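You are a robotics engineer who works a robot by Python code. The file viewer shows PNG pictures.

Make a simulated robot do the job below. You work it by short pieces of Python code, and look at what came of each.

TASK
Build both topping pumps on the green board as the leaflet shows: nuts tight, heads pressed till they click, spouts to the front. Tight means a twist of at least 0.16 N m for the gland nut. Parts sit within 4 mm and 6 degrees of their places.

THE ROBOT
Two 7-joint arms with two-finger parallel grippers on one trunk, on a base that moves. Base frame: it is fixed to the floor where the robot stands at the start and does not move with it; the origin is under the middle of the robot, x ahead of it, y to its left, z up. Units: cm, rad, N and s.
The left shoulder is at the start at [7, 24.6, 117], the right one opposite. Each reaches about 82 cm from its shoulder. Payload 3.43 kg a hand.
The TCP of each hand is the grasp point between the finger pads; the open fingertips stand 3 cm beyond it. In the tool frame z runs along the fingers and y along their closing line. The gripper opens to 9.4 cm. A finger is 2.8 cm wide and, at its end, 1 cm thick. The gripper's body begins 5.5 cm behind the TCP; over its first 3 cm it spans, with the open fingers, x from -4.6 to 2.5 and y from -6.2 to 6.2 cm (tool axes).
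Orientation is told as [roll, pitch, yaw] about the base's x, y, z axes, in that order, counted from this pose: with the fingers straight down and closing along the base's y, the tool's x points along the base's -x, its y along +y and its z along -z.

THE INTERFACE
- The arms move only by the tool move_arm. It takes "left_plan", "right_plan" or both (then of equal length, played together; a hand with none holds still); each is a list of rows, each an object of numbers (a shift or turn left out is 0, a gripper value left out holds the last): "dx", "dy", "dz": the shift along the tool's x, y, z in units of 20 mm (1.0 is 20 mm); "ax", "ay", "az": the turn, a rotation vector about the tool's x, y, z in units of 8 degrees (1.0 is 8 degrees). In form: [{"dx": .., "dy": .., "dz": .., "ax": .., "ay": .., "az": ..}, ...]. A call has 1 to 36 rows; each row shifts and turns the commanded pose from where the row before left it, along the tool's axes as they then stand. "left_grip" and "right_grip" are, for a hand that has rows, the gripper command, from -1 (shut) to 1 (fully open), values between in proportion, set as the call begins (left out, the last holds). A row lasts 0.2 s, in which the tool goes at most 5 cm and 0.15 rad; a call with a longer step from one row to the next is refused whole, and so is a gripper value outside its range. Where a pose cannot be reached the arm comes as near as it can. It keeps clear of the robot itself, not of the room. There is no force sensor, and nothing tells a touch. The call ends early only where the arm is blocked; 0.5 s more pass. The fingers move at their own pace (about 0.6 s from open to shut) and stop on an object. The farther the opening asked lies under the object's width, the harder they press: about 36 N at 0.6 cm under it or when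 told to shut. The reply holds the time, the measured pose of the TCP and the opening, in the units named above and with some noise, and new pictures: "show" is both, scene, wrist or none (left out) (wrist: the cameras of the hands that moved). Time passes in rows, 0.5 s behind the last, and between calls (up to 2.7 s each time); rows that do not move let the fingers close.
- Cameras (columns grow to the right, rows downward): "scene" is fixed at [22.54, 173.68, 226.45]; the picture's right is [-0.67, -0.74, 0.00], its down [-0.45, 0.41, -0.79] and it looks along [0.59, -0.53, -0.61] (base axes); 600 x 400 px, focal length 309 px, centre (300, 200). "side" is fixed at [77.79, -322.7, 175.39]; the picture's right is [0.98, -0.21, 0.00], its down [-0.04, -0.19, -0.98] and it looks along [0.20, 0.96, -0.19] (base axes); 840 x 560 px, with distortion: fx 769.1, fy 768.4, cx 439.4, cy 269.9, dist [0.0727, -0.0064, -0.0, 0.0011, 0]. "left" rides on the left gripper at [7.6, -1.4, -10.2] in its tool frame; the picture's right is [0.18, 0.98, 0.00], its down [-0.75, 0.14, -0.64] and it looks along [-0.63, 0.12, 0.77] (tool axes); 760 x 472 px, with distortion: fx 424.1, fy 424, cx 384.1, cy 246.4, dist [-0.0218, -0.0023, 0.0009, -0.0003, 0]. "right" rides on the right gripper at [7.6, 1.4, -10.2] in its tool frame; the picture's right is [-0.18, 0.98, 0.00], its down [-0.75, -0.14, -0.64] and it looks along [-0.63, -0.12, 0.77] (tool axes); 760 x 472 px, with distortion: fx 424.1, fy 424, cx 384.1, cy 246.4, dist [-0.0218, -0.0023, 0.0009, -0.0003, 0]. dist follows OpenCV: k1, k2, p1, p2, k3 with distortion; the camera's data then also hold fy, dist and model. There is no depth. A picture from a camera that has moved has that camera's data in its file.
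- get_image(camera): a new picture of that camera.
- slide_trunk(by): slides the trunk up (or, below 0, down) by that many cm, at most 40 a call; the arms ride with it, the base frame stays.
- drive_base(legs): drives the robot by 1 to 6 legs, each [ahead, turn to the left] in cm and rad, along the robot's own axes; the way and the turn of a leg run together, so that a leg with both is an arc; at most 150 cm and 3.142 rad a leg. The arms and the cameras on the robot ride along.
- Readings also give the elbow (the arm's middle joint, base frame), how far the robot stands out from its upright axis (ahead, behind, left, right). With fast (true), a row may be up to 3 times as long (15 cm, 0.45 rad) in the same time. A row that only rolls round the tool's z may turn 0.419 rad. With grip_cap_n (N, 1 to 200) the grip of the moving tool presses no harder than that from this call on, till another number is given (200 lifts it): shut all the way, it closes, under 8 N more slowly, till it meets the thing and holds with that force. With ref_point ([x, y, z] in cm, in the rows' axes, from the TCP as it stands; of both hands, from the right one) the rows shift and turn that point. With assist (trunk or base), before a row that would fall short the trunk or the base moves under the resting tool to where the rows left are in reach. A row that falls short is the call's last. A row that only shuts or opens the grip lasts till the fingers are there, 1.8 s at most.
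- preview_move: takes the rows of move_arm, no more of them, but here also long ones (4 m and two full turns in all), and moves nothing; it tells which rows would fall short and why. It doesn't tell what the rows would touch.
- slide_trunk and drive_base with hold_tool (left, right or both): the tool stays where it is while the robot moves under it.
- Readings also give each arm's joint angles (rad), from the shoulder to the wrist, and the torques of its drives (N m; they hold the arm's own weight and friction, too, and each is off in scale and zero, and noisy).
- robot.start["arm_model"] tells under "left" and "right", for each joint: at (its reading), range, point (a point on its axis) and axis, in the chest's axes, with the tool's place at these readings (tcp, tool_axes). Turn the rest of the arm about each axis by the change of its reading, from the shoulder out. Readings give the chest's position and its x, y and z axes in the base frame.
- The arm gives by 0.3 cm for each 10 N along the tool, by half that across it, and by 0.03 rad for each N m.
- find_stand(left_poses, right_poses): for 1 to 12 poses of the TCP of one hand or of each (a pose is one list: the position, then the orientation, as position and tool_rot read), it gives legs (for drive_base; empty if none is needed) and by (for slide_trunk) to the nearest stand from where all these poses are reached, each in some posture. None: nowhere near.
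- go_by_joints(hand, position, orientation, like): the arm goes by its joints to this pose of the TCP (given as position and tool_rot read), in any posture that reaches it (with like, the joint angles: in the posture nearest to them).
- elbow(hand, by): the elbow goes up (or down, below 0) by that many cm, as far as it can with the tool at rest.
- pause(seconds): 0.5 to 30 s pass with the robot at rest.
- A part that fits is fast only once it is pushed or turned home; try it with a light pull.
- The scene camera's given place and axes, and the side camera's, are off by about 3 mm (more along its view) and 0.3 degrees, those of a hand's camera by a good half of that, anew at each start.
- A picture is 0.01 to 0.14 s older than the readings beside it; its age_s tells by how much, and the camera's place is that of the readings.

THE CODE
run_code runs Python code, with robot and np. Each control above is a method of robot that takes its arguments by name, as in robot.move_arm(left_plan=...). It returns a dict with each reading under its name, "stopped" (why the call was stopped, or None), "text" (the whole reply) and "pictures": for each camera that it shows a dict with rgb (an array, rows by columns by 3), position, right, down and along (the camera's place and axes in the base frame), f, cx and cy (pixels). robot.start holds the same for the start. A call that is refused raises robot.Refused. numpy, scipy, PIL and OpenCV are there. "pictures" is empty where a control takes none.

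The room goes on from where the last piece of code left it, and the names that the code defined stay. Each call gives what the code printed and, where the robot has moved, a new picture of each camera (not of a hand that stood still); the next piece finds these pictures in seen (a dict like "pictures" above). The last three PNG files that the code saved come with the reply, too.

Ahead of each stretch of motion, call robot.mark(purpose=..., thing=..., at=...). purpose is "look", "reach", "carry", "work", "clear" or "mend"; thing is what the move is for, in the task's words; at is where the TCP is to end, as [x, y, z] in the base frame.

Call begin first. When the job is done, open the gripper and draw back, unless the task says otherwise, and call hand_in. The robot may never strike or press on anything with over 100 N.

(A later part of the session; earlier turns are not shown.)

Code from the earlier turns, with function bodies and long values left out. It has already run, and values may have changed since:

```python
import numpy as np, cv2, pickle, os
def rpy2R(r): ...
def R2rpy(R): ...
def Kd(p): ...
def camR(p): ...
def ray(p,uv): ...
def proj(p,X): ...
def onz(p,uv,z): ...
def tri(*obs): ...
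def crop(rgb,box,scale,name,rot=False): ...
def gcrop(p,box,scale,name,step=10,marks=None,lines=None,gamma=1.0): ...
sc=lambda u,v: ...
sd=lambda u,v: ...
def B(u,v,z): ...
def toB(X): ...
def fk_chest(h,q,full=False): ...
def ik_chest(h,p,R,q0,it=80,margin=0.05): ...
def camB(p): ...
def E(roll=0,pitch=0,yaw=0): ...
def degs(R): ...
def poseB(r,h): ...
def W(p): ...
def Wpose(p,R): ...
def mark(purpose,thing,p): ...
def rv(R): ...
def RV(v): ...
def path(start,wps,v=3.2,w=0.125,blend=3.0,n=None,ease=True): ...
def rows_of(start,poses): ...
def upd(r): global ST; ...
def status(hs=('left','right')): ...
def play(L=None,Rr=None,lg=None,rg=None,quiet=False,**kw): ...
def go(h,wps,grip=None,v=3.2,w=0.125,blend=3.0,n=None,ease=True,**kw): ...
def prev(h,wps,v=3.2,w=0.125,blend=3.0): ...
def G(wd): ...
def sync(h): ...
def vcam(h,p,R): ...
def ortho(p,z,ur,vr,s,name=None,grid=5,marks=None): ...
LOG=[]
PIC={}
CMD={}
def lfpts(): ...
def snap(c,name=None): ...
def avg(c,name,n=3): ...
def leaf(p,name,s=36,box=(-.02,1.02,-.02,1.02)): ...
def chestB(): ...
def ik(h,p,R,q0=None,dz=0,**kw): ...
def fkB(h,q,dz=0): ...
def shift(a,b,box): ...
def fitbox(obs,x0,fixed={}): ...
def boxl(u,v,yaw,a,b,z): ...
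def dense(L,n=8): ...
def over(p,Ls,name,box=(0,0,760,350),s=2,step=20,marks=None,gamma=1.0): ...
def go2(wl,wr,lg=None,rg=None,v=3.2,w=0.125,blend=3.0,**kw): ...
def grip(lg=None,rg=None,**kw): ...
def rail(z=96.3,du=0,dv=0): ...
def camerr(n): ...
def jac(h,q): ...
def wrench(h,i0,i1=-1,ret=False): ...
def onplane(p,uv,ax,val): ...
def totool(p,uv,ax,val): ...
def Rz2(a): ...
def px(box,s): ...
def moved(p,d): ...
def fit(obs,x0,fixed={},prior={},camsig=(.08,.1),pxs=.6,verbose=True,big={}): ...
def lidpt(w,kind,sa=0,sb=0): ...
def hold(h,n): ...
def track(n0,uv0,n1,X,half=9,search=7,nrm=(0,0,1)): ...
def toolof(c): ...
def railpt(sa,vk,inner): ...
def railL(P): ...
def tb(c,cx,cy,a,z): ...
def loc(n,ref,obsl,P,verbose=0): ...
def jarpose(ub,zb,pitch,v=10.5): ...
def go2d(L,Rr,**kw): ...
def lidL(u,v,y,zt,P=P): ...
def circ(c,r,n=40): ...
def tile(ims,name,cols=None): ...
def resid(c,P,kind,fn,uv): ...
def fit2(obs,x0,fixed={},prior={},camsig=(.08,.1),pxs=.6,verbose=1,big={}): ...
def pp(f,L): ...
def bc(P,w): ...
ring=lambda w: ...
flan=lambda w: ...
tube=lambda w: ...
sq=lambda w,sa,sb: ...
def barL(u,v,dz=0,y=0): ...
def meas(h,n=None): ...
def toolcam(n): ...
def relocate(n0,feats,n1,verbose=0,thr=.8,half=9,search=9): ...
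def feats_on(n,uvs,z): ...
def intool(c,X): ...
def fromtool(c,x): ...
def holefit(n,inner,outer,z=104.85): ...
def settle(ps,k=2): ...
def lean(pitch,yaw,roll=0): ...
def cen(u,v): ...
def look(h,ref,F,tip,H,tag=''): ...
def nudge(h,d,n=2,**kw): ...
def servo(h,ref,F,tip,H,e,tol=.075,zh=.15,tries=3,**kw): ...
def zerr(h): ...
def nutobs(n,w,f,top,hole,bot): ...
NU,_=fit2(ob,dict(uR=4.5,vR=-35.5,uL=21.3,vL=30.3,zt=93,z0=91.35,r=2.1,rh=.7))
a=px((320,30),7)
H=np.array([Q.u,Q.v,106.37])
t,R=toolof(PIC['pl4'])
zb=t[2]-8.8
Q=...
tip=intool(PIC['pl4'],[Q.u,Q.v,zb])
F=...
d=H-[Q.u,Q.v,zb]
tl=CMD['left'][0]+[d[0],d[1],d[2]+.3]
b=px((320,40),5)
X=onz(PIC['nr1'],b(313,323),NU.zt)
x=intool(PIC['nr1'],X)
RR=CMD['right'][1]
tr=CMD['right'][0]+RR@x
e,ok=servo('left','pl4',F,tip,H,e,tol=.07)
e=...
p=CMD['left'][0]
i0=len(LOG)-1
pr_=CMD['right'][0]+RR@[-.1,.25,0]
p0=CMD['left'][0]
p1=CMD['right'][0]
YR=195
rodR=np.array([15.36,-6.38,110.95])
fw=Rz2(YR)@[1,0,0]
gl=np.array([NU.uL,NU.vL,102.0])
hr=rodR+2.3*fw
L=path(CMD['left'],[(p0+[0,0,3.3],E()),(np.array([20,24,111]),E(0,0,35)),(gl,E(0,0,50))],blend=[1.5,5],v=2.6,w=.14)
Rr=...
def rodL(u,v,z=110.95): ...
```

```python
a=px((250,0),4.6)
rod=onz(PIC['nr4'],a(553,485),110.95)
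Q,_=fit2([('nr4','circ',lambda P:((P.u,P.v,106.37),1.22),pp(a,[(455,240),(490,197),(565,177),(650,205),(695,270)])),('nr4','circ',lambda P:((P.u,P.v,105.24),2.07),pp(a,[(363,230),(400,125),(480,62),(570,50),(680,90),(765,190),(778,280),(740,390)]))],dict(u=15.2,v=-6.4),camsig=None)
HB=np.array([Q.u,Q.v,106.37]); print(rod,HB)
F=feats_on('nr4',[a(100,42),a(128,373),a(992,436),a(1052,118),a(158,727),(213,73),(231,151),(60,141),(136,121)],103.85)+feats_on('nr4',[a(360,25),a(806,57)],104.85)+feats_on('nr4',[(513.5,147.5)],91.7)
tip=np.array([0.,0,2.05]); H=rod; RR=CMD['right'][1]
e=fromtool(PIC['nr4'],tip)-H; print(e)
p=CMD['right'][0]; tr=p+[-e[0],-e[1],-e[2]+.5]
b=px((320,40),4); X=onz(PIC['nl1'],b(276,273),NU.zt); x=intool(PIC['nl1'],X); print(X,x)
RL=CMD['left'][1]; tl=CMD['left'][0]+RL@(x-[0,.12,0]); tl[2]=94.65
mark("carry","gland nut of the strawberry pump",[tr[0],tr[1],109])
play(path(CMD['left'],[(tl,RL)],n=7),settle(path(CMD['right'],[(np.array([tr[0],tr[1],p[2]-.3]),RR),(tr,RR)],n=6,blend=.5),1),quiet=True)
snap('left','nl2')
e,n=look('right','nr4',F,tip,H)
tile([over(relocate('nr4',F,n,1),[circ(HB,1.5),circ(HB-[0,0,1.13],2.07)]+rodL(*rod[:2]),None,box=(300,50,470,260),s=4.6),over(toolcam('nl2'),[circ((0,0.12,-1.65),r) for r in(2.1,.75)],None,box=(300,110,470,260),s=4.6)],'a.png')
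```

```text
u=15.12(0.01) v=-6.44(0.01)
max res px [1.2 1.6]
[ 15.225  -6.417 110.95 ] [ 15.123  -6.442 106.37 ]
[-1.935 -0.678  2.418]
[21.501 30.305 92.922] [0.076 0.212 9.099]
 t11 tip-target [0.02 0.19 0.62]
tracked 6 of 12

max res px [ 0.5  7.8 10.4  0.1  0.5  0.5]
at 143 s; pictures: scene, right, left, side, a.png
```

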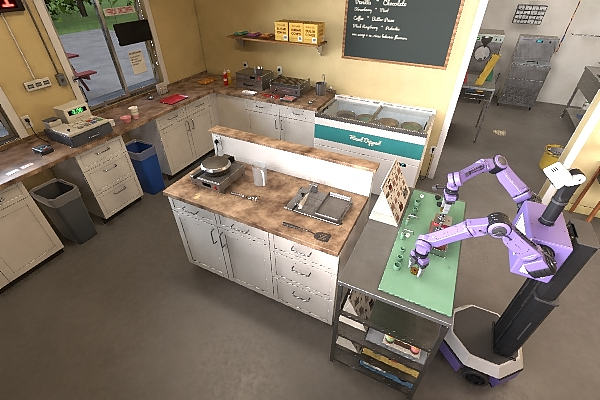

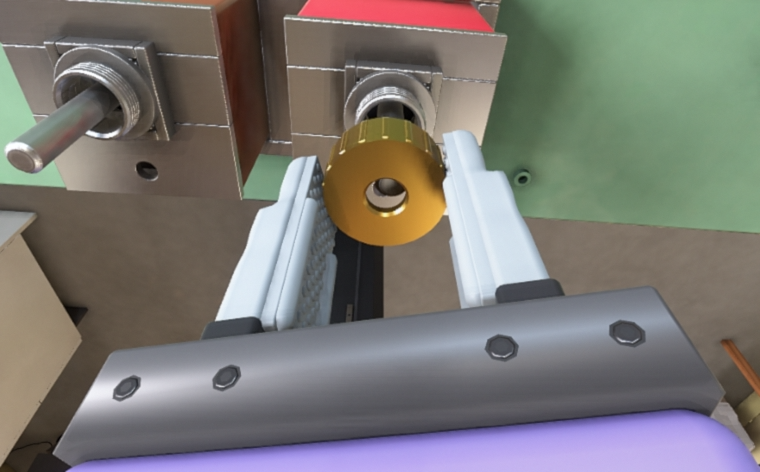

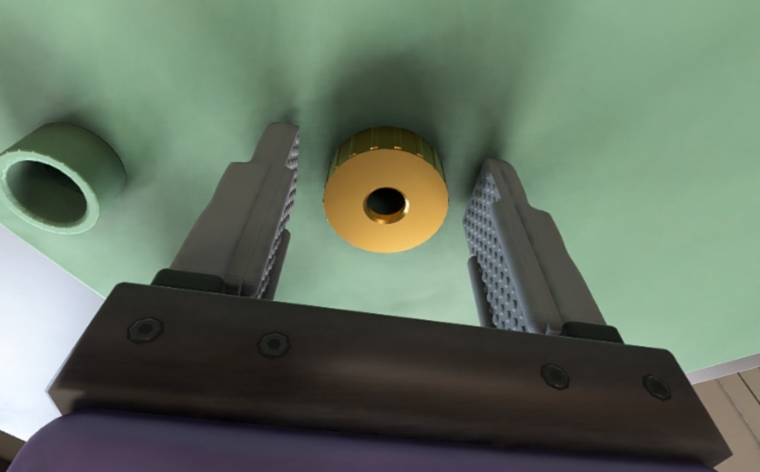

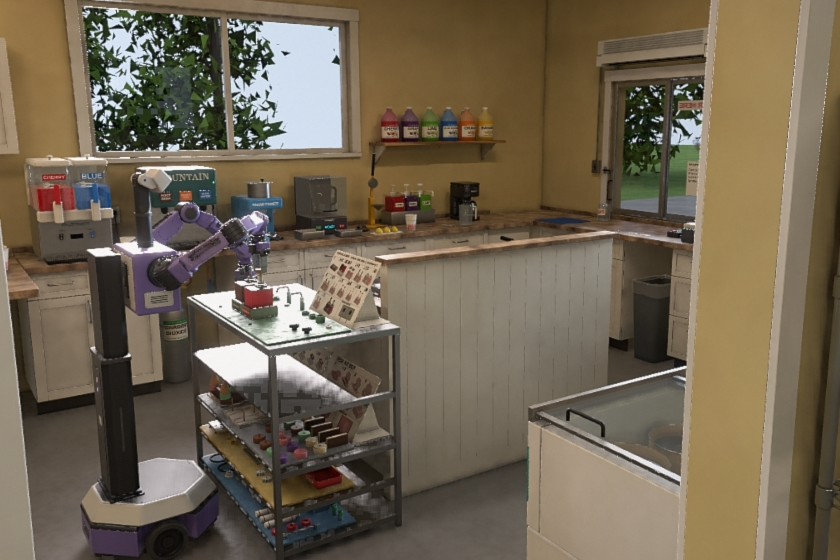

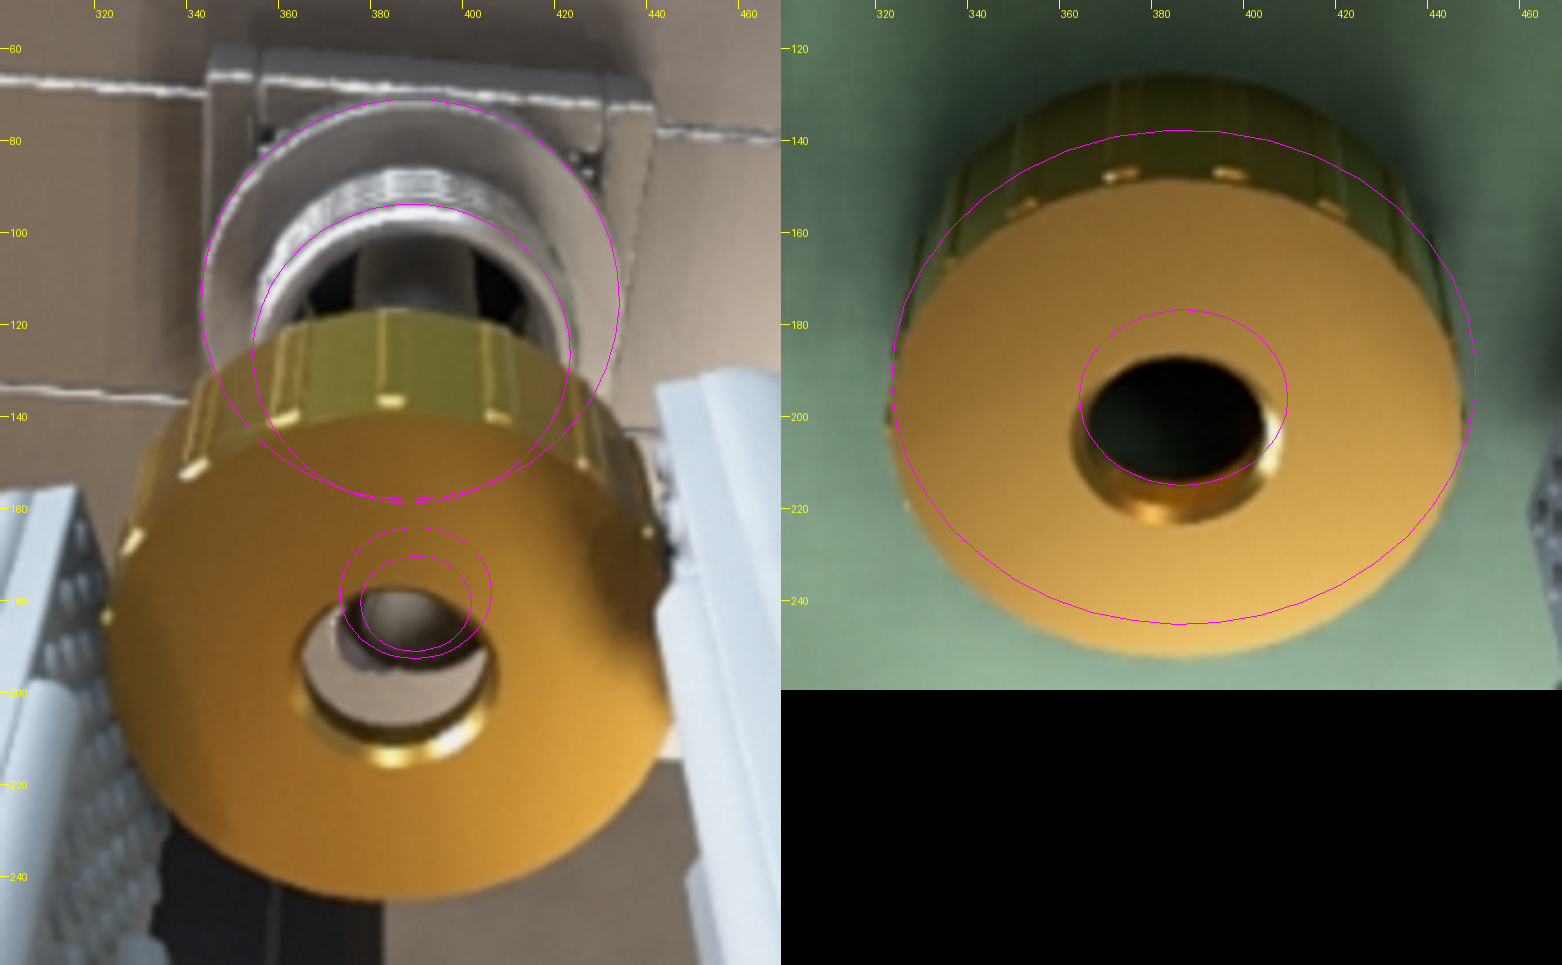

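```python
lib11=r'''
def relocate(n0,feats,n1,verbose=0,thr=.8,half=9,search=9):
    o=[]
    for uv,X in feats:
        c=proj(PIC[n1],X)
        if min(c[0],c[1])<4 or c[0]>755 or c[1]>465: continue
        q,s=track(n0,np.array(uv,float),n1,X,half=half,search=search)
        if s>thr: o.append((n1,'pt',(lambda X:(lambda P:X))(np.array(X,float)),q))
    for k in range(5):
        if len(o)==0: return None
        P,C=fit2(o,{},camsig=(.2,.12),verbose=0)
        r=np.array([np.linalg.norm(resid(C[n1],P,*x[1:])) for x in o])
        if r.max()<1.5 or len(o)<=3: break
        o.pop(int(r.argmax()))
    if verbose or len(o)<4: print('tracked',len(o),'of',len(feats),np.round(r,1))
    return C[n1]
def adopt(n,c): 
    PIC[n]=c; return n
'''
open('lib11.py','w').write(lib11); exec(lib11)
c=relocate('nr4',F,'t11',1); adopt('nr5',c)
F2=feats_on('nr5',[(286,66),(291,132),(497,82),(285,16),(506,34),(211,6),(219,57),(229,126),(243,199),(147,171)],103.85)+feats_on('nr5',[(345,65),(441,72.5),(151,41)],104.85)
e=fromtool(c,tip)-H; print(e)
pl_=CMD['left'][0]+RL@[-.27,-.03,0]
i0=len(LOG)-1
p=CMD['right'][0]
play([(pl_,RL)]*3,[(p+[-e[0]-.03,-e[1],-.15],RR)]*2+[(p+[-e[0]-.03,-e[1],-.3],RR)],quiet=True)
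e,n=look('right','nr5',F2,tip,H)
p=CMD['right'][0]
play(hold('left',5),path(CMD['right'],[(p+[-e[0]*.7,-e[1]*.7,-.2],RR),(p+[-e[0]*.7,-e[1]*.7,-1.0],RR)],n=5,blend=.1),lg=-1); wrench('right',i0)
e,n=look('right','nr5',F2,tip,H); snap('left','nl3')
tile([gcrop(PIC[n],(300,50,470,260),4,None),over(toolcam('nl3'),[circ((0,0.12,-1.65),r) for r in(2.1,.75)],None,box=(300,110,470,260),s=4)],'a.png')
```

```text
tracked 4 of 12 [0.4 0.1 0.4 0.4]
[0.001 0.205 0.569]
 t12 tip-target [-0.06  0.04  0.32]
left p [21.75 30.32 94.67] rpy [-0.1  0.  49.7] w 4.08 err [ 0.19 -0.03  0.02] [-0.  -0.  -0.3] 
   q [2.318, 0.072, -0.052, 1.499, 0.239, -0.953, 1.031] tq [17.71, -1.22, 0.44, -6.78, -0.09, 0.04, -0.04]
right p [ 15.11  -6.53 112.39] rpy [   0.2   -0.1 -164.9] w 4.19 err [0.02 0.   0.11] [-0.2  0.1  0.1] 
   q [2.215, 0.45, 1.176, 1.597, -0.436, -1.805, -1.822] tq [11.69, 1.74, 6.67, -4.65, 0.03, 0.02, 0.02]
right dtq [-0.27  0.21  0.01  0.31  0.01  0.01  0.  ] F [0.9 0.5 0.5] M [-0.1   0.15 -0.  ]
 t13 tip-target [-0.07 -0.05 -0.62]
at 146 s; pictures: scene, right, left, side, a.png
```

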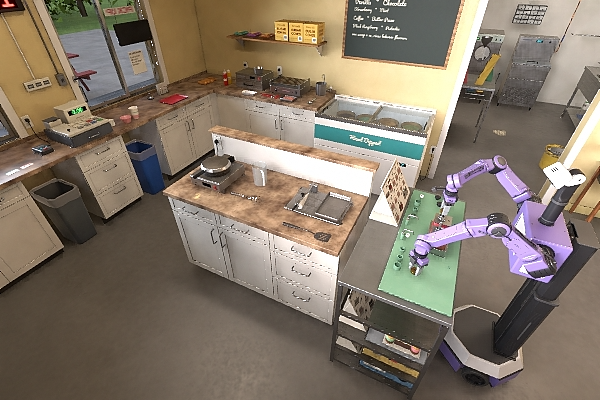

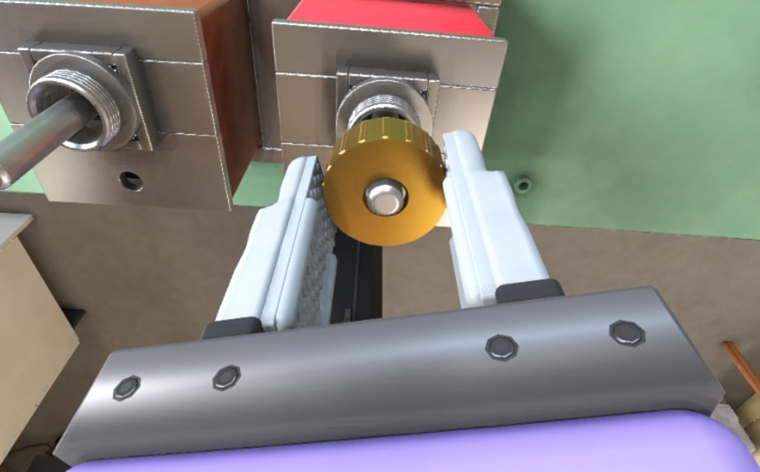

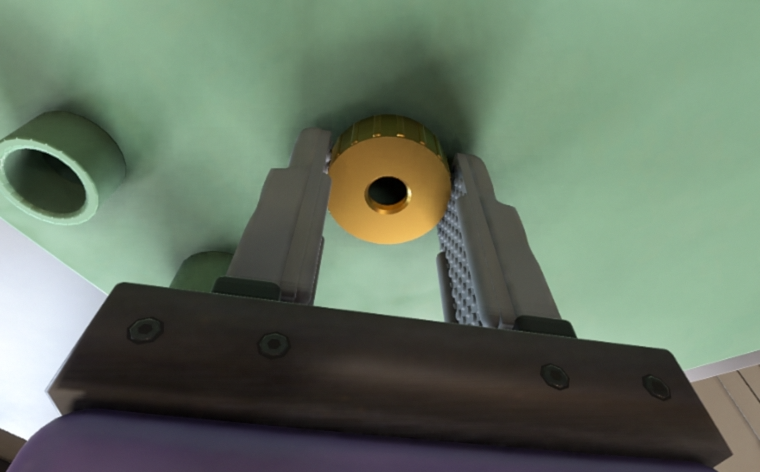

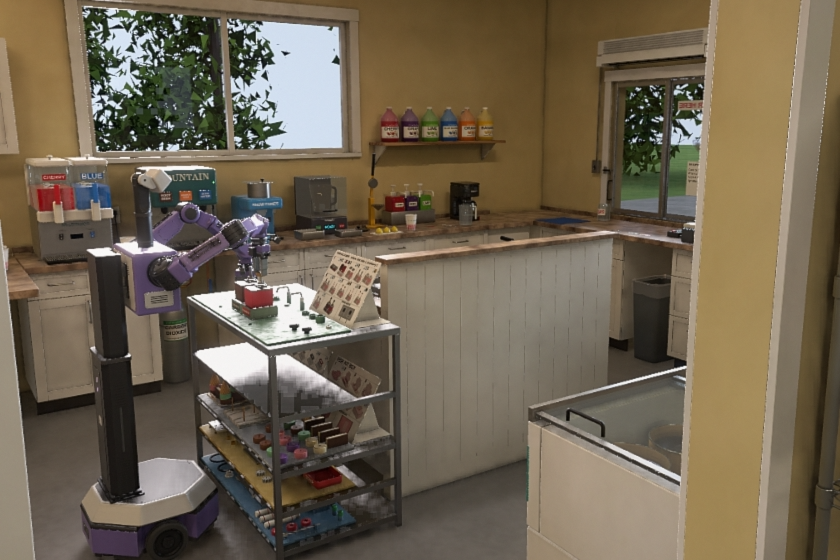

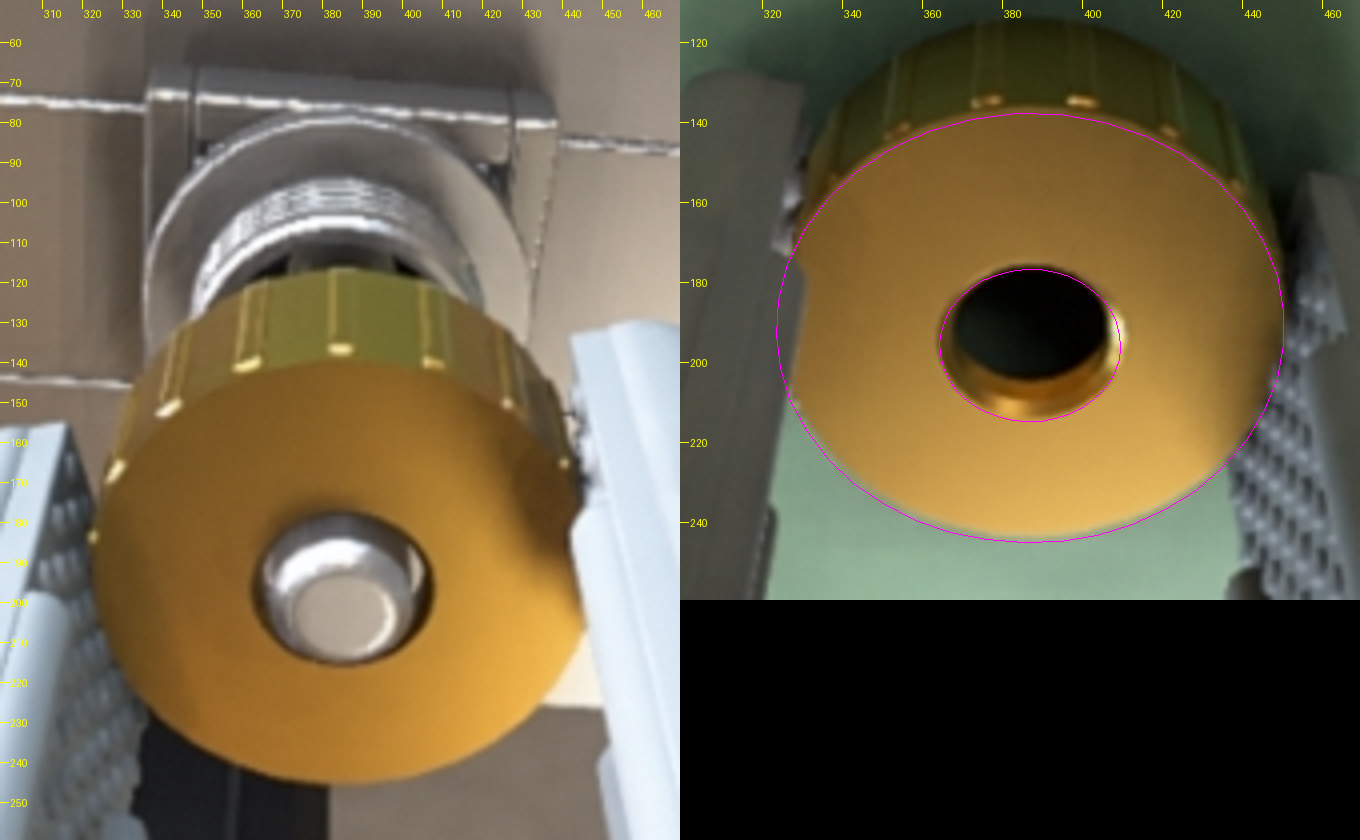

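```python
tipN=np.array([0,0,3.25]); i0=len(LOG)-1
e=fromtool(relocate('nr5',F2,'t13'),tipN)-HB; print(e)
p=CMD['right'][0]
go('right',[(p+[-e[0],-e[1],-e[2]+.25],RR)],n=5,quiet=True)
e,n=look('right','nr5',F2,tipN,HB); wrench('right',i0); i0=len(LOG)-1
p=CMD['right'][0]
go('right',[(p+[-e[0]*.8,-e[1]*.8,-.1],RR),(p+[-e[0]*.8,-e[1]*.8,-e[2]-.45],RR)],n=4,blend=.05)
e,n=look('right','nr5',F2,tipN,HB); wrench('right',i0); print(shift(PIC['t13'],PIC[n],(340,125,430,175)))
```

```text
[ 0.036 -0.028  2.765]
 t14 tip-target [ 0.02 -0.07  0.31]
right dtq [-0.18 -0.45  0.02 -0.15 -0.09  0.05 -0.03] F [-1.1 -1.2  0.4] M [ 0.15 -0.06 -0.03]
right p [ 15.08  -6.47 109.4 ] rpy [   0.     0.  -164.9] w 4.19 err [ 0.05 -0.03  0.4 ] [0.  0.  0.1] 
   q [2.171, 0.459, 1.159, 1.635, -0.513, -1.726, -1.836] tq [9.53, 0.42, 5.24, -3.26, 0.12, 0.11, 0.0]
 t15 tip-target [ 0.03  0.04 -0.19]
right dtq [-1.98 -0.87 -1.45  1.54  0.18  0.04  0.01] F [ 1.9 -0.3  5.2] M [0.02 0.16 0.01]
[-0.191  0.196]
at 148 s; pictures: scene, right, side
```

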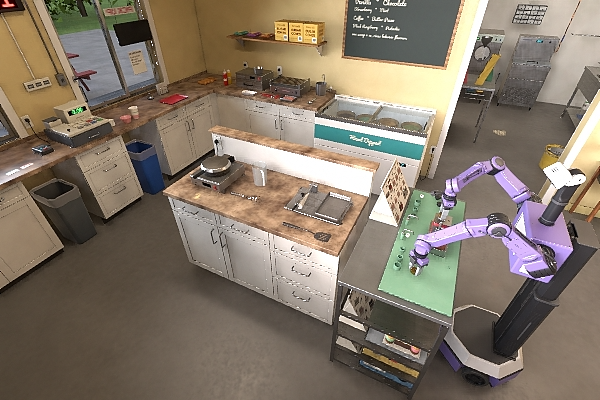

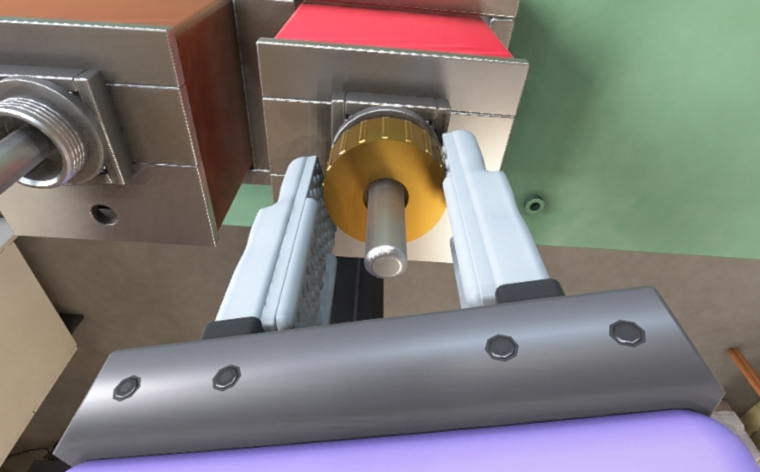

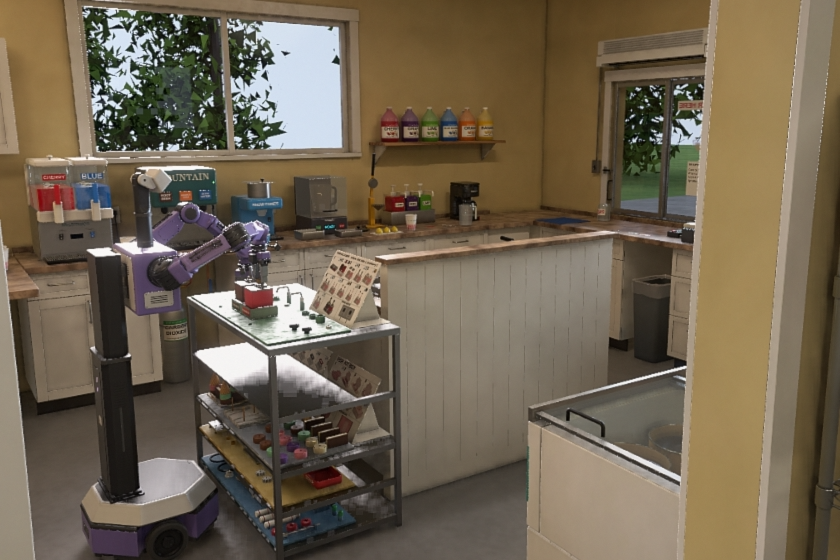

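```python
lib12=r'''
def spin(Cxy,ecc,y0,y1,z0,z1,step=8.0,ease=True):
    n=int(np.ceil(abs(y1-y0)/step))+(1 if ease else 0); wt=np.ones(n)
    if ease and n>2: wt[[0,-1]]=.5
    out=[]
    for s in np.cumsum(wt)/wt.sum():
        R=E(0,0,y0+(y1-y0)*s); out.append((np.array([Cxy[0],Cxy[1],z0+(z1-z0)*s])-R@np.array([ecc[0],ecc[1],0]),R))
    return out
def rodview(h,n,name=None):
    p=snap(h,n); return gcrop(p,(310,105,460,315),3,name,10)
'''
open('lib12.py','w').write(lib12); exec(lib12)
ims=[rodview('right','sc0r')]
CR=(15.13,-6.46); z=CMD['right'][0][2]; print(z)
mark("work","gland nut of the strawberry pump",[15.13,-6.46,108.7])
i0=len(LOG)-1
play(None,spin(CR,(.1,0),195,75,z,z-.08)); wrench('right',i0); print(zerr('right'))
ims.append(rodview('right','sc1r')); tile(ims,'a.png')
```

```text
109.00263001386996
right p [ 15.16  -6.43 109.14] rpy [-0.1 -0.2 75.2] w 4.19 err [ 0.   -0.06  0.22] [ 0.2 -0.1  0.2] 
   q [2.517, 0.206, 0.696, 1.632, -0.183, -1.381, -0.141] tq [8.9, 1.34, 2.92, -5.95, 0.05, 0.3, 0.05]
right dtq [-0.63  0.92 -2.32 -2.69 -0.07  0.19  0.05] F [-8.9  2.3  0.3] M [-0.51 -1.39  0.06]
[-0.04  -0.031  0.307]
at 152 s; pictures: scene, right, side, a.png
```

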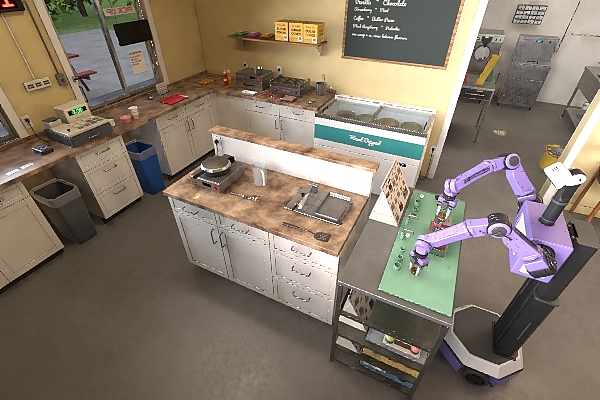

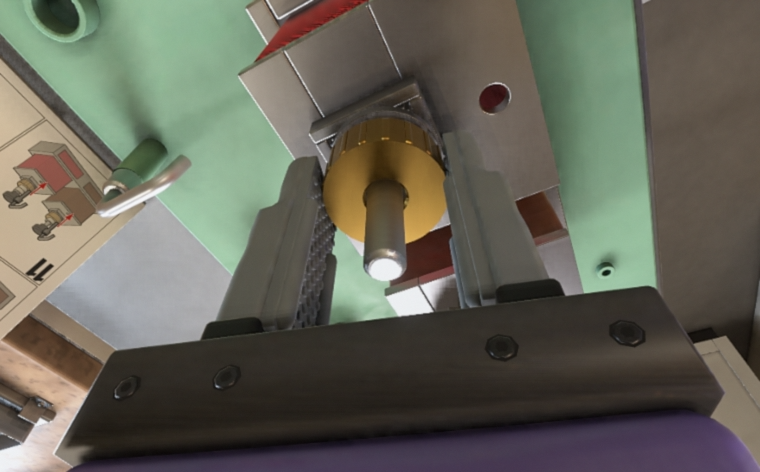

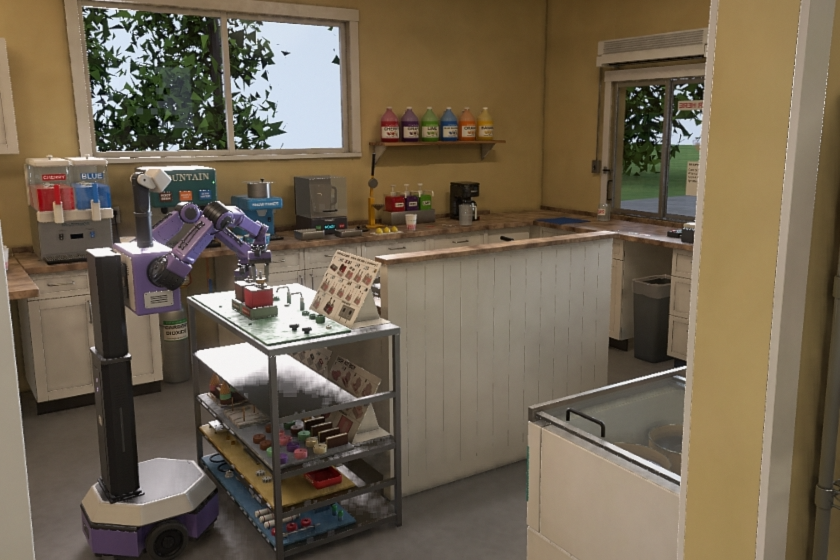

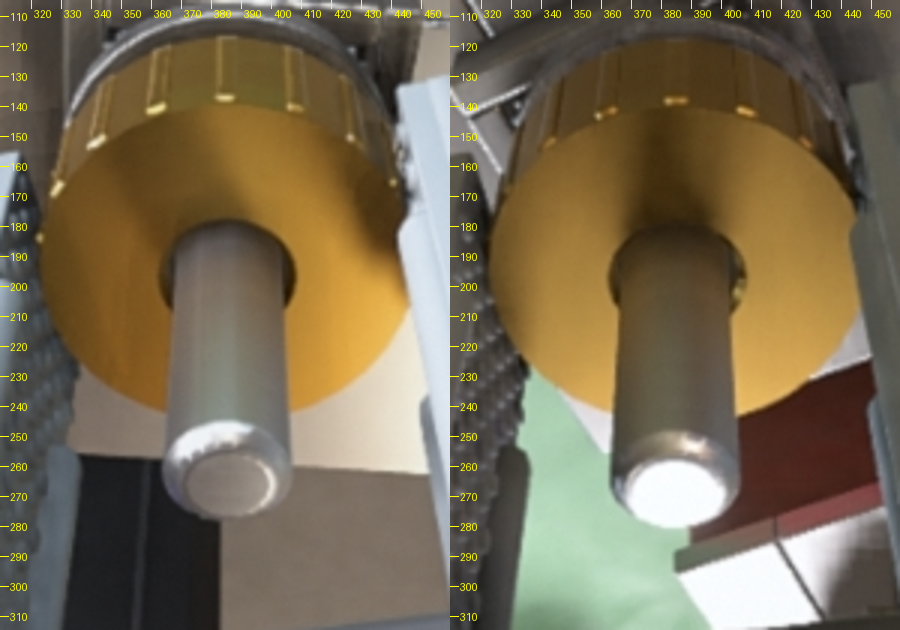

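```python
z=CMD['right'][0][2]
Rr=spin(CR,(.1,0),75,-100,z,z-.17)
print(robot.preview_move(right_plan=rows_of(CMD['right'],Rr))['text'])
play(None,Rr); print(zerr('right'))
ims.append(rodview('right','sc2r')); tile(ims,'a.png')
```

```text
every row is in reach
right p [ 15.06  -6.44 108.98] rpy [  0.1   0.2 -99.4] w 4.19 err [-0.05  0.11  0.23] [ 0.2 -0.1  0.6] 
   q [2.731, -0.182, 0.319, 1.639, 0.384, -1.241, 2.436] tq [7.45, 3.12, -0.85, -5.3, -0.08, 0.17, 0.04]
[-0.028  0.055  0.27 ]
at 157 s; pictures: scene, right, side, a.png
```

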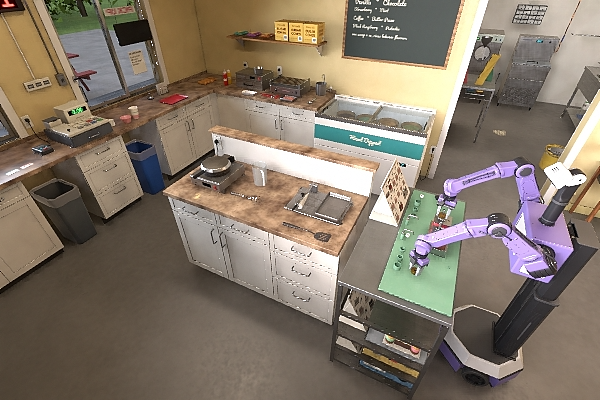

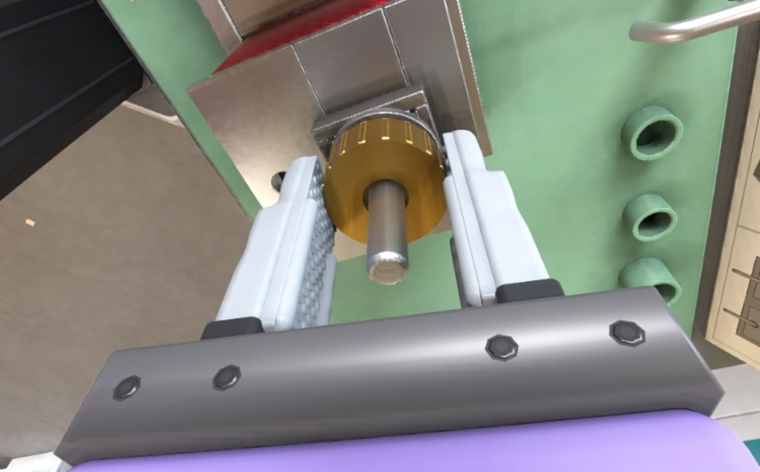

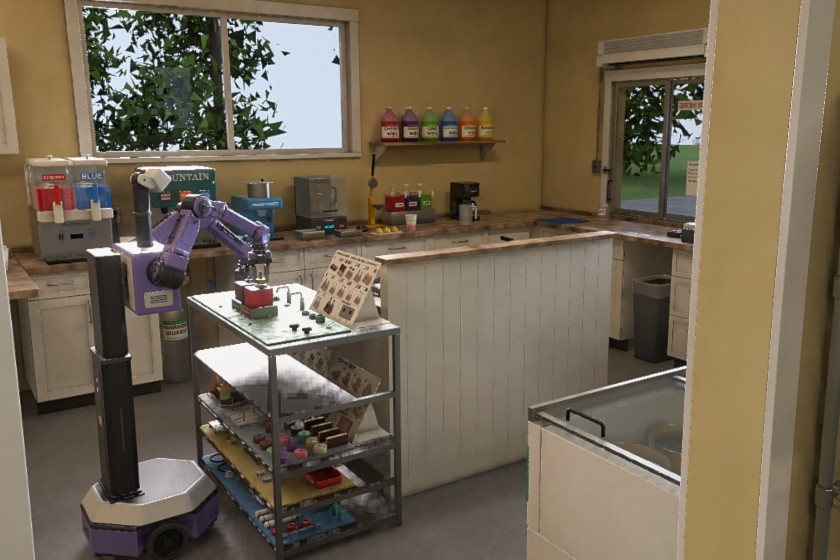

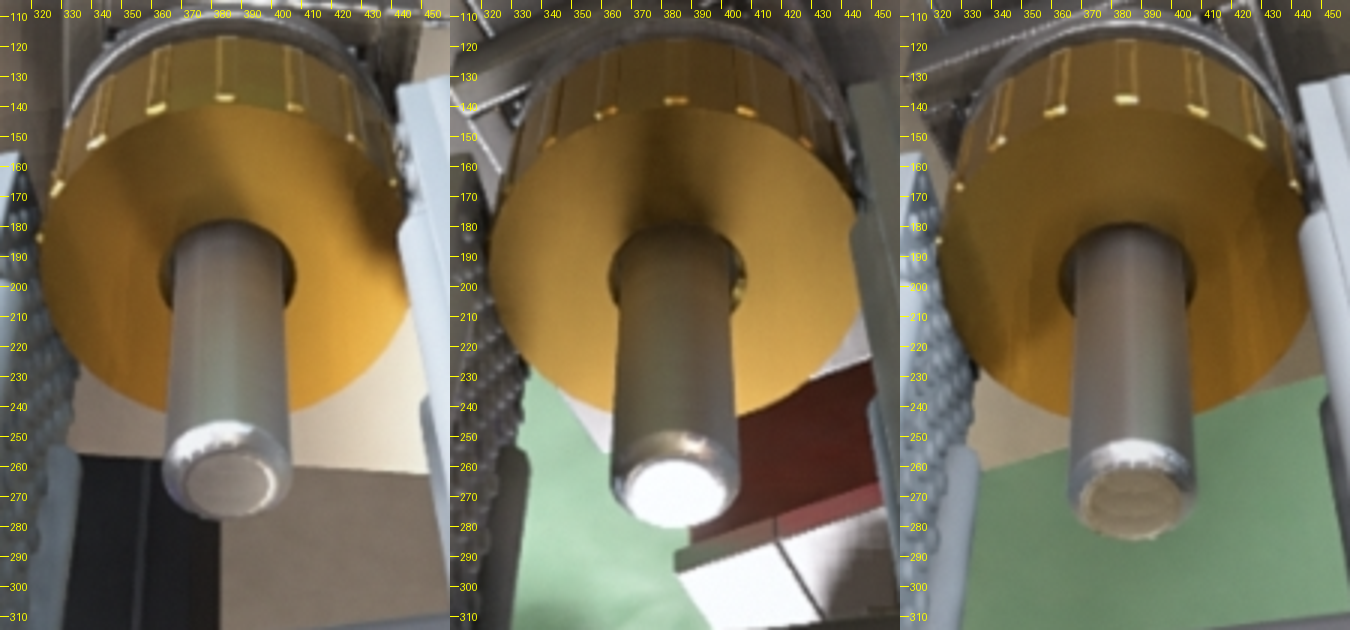

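```python
lib13=r'''
def one(h,ps,g=None,**kw):
    return play(L=ps,lg=g,quiet=True,**kw) if h=='left' else play(Rr=ps,rg=g,quiet=True,**kw)
def rewind(h,y0,y1,Cxy,ecc,z,cap):
    p=CMD[h][0]
    n=int(np.ceil(abs(y1-y0)/22.5))+1; wt=np.ones(n); wt[[0,-1]]=.5
    ps=[CMD[h]]*2+[(p,E(0,0,y0+(y1-y0)*s)) for s in np.cumsum(wt)/wt.sum()]
    R=E(0,0,y1); pe=np.array([Cxy[0],Cxy[1],z])-R@np.array([ecc[0],ecc[1],0]); ps+=[(pe,R)]
    rows=rows_of(CMD[h],ps)
    for r in rows:
        for k in r:
            if abs(r[k])<1e-7: r[k]=0.0
    r=robot.move_arm(**{h+'_plan':rows,h+'_grip':G(6.6)}); upd(r); CMD[h]=ps[-1]
    print('rewound',r['stopped'],np.round(zerr(h),2),np.round(degs(poseB(ST,h)[1]),1),ST[h+'_joint angles'],'tq7',ST[h+'_joint torques'][6])
    if r['stopped'] or np.abs(zerr(h)).max()>.45: return False
    one(h,[CMD[h]],-1,grip_cap_n=cap); print('grip',ST[h+'_gripper_width'],'tq7',ST[h+'_joint torques'][6]); return True
def turn(h,Cxy,ecc,y0,y1,dz,step=8.0):
    z=CMD[h][0][2]; r=one(h,spin(Cxy,ecc,y0,y1,z,z+dz,step))
    R=poseB(ST,h)[1]; lag=np.degrees(rv(R@CMD[h][1].T))
    print('yaw',y1,'z',round(poseB(ST,h)[0][2],2),'err',np.round(zerr(h),2),'lag',np.round(lag,1),'w',ST[h+'_gripper_width'],'q7',ST[h+'_joint angles'][6],'tq',ST[h+'_joint torques'],r['stopped'])
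    return ST[h+'_joint torques'][6]
'''
open('lib13.py','w').write(lib13); exec(lib13)
z=CMD['right'][0][2]
p=CMD['right'][0]; print(robot.preview_move(right_plan=rows_of(CMD['right'],[(p,E(0,0,y)) for y in np.linspace(-100,240,19)[1:]]))['text'])
if rewind('right',-100,240,CR,(.1,0),108.95,11):
    ims=[rodview('right','sc3r')]
    y=240
    for k in range(3):
        tq=turn('right',CR,(.1,0),y,y-120,-.12); y-=120
        ims.append(rodview('right','sc4r%d'%k))
        if abs(tq)>.15: break
    tile(ims,'a.png')
```

```text
every row is in reach
rewound None [ 0.01 -0.04 -0.06] [   0.2    0.  -119.9] [1.819, 0.529, 1.576, 1.644, -0.644, -2.079, -2.342] tq7 0.0
grip 4.1 tq7 0.02
yaw 120 z 108.97 err [-0.04  0.01  0.12] lag [ 0.2  0.2 -0.1] w 4.1 q7 -0.559 tq [10.48, 1.16, 4.45, -4.14, -0.25, -0.19, 0.05] None
yaw 0 z 108.84 err [ 0.07 -0.05  0.13] lag [ 0.1 -0.2 -0.1] w 4.1 q7 1.107 tq [8.62, 1.63, 2.08, -4.16, 0.16, -0.15, 0.05] None
yaw -120 z 108.79 err [-0.04 -0.05  0.18] lag [ 0.  -0.2 -0.1] w 4.12 q7 2.71 tq [7.82, 3.53, -0.71, -6.34, 0.22, 0.47, 0.05] None
at 174 s; pictures: scene, right, side, a.png
```

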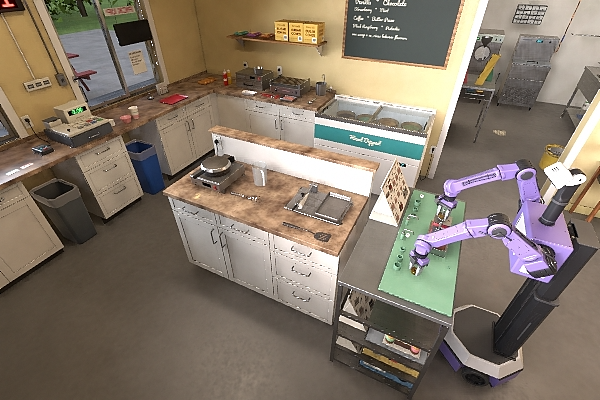

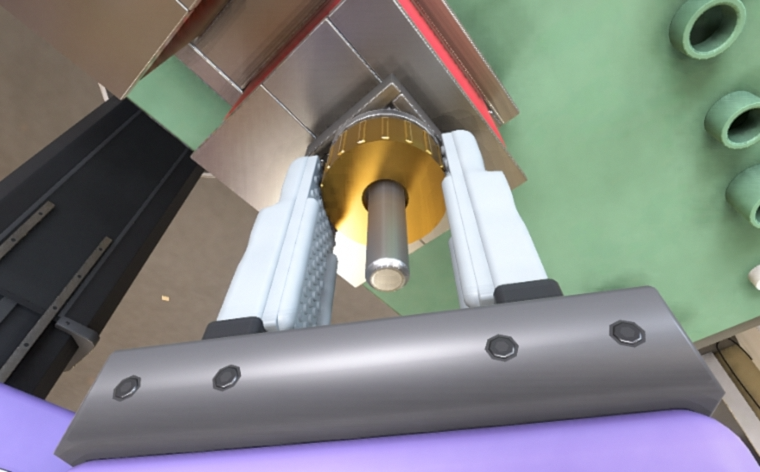

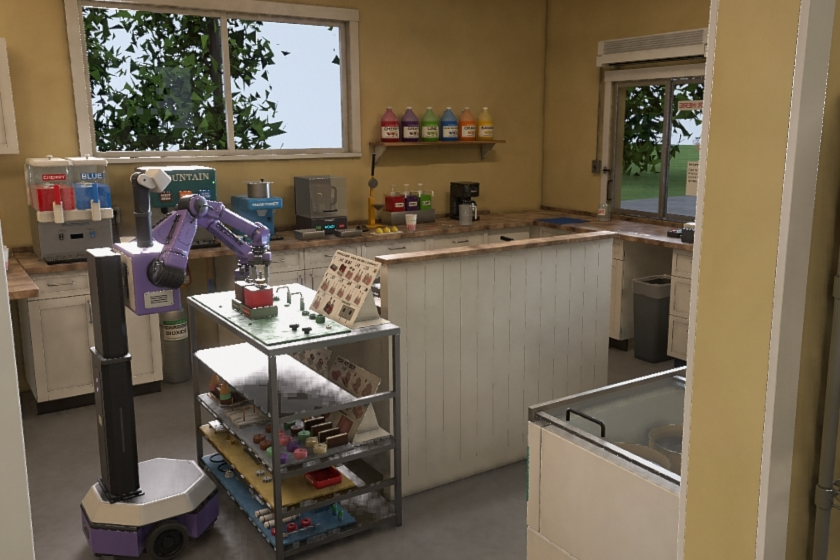

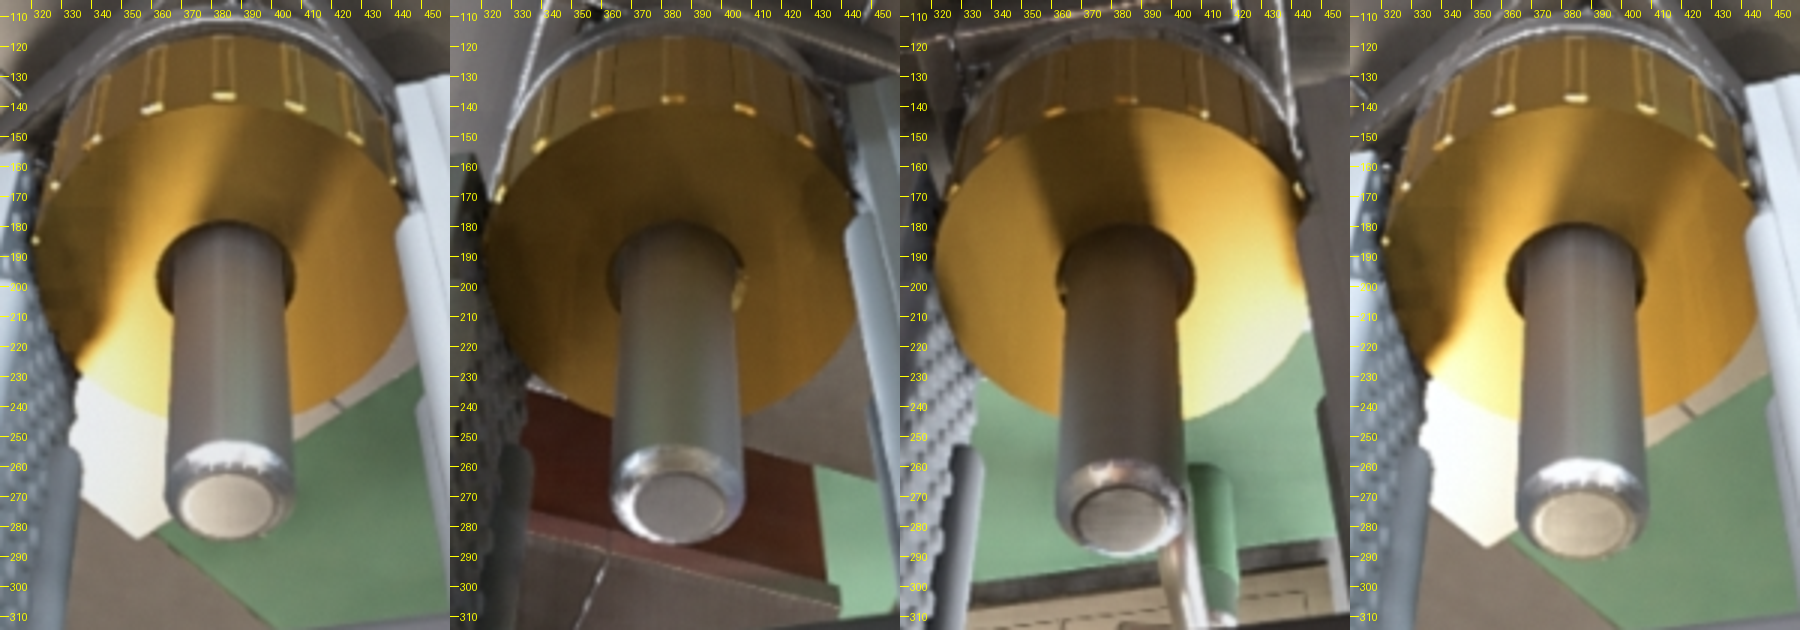

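```python
def stroke(h,Cxy,ecc,ya,yb,z,cap,tag,chunks=3,lim=.14,feed=.22,base=0):
    if not rewind(h,yb,ya,Cxy,ecc,z,cap): return None
    ims=[rodview(h,tag+'a')]; y=ya; dy=(yb-ya)/chunks
    for k in range(chunks):
        tq=turn(h,Cxy,ecc,y,y+dy,-feed*abs(dy)/360); y+=dy
        ims.append(rodview(h,tag+str(k)))
        if abs(tq-base)>lim: break
    tile(ims,'a.png'); return y
y=stroke('right',CR,(.1,0),240,-120,108.7,11,'sc5r',feed=.28)
```

```text
rewound None [ 0.06 -0.08 -0.16] [   0.1   -0.1 -119.9] [1.81, 0.532, 1.574, 1.649, -0.656, -2.068, -2.351] tq7 0.02
grip 4.1 tq7 0.03
yaw 120.0 z 108.37 err [ 0.06 -0.01 -0.16] lag [ 0.   0.1 -0.1] w 4.1 q7 -0.555 tq [11.03, 1.22, 4.83, -4.22, -0.12, -0.29, 0.06] None
yaw 0.0 z 108.55 err [ 0.03 -0.01 -0.03] lag [-0.  -0.4 -0.2] w 4.1 q7 1.114 tq [8.91, 1.47, 3.13, -4.16, 0.57, 0.05, 0.05] None
yaw -120.0 z 108.31 err [-0.06 -0.03 -0.16] lag [-0.1  0.1 -0.2] w 4.1 q7 2.716 tq [8.74, 3.87, -1.39, -7.03, 0.01, 0.37, 0.05] None
at 192 s; pictures: scene, right, side, a.png
```

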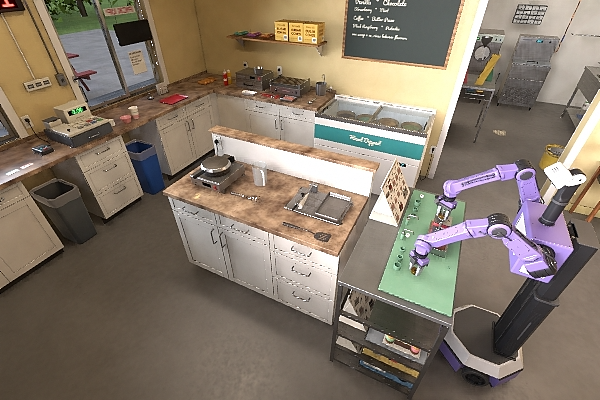

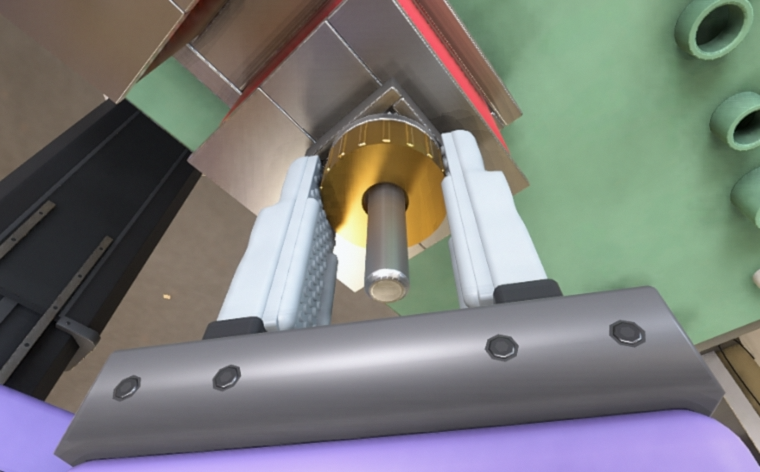

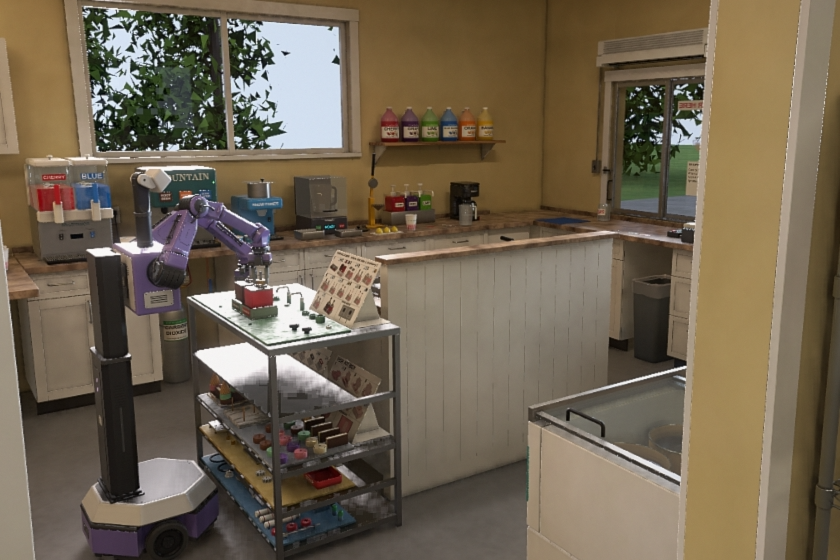

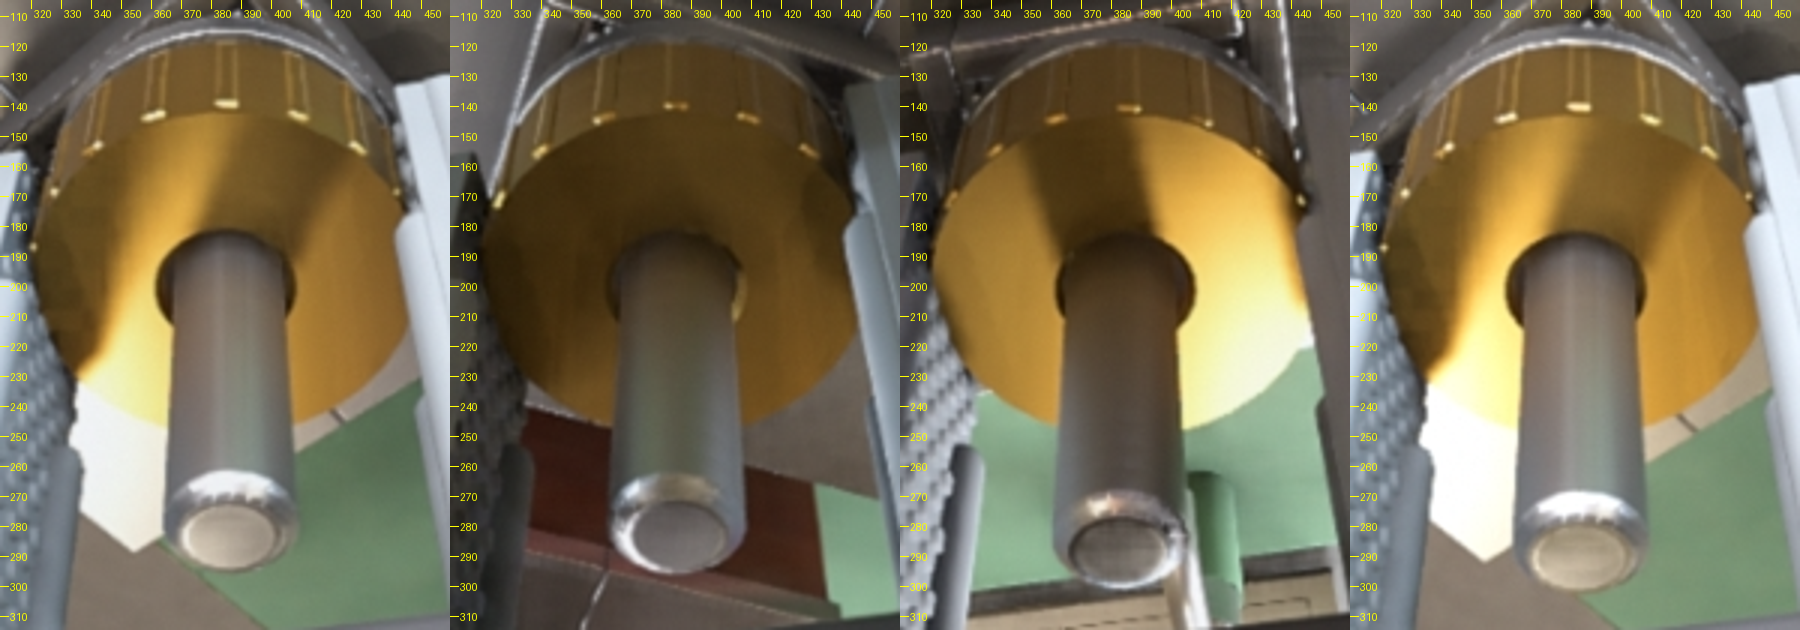

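```python
zz=lambda h,y:totool({'cam':h},np.array([384.5,y]),0,0.0)[2]
for n,yr,yn in(('start',265,196),('295',272,196.7),('655',279.3,197.3),('1015',290,200.5)):
    print(n,round(zz('right',yn)-zz('right',yr),2),round(zz('right',yn),2))
p=toolcam('sc5r2')
over(p,[circ((0,0,-z),r) for z,r in((1.48,2.1),(3.08,2.07),(3.4,2.07),(3.7,2.07))],'a.png',box=(300,70,470,200),s=7,step=10)
gcrop(avg('side','sd2',3),(240,255,285,295),18,'b.png')
```

```text
start 3.39 1.65
295 3.62 1.61
655 3.86 1.57
1015 4.06 1.38
at 192 s; pictures: a.png, b.png
```

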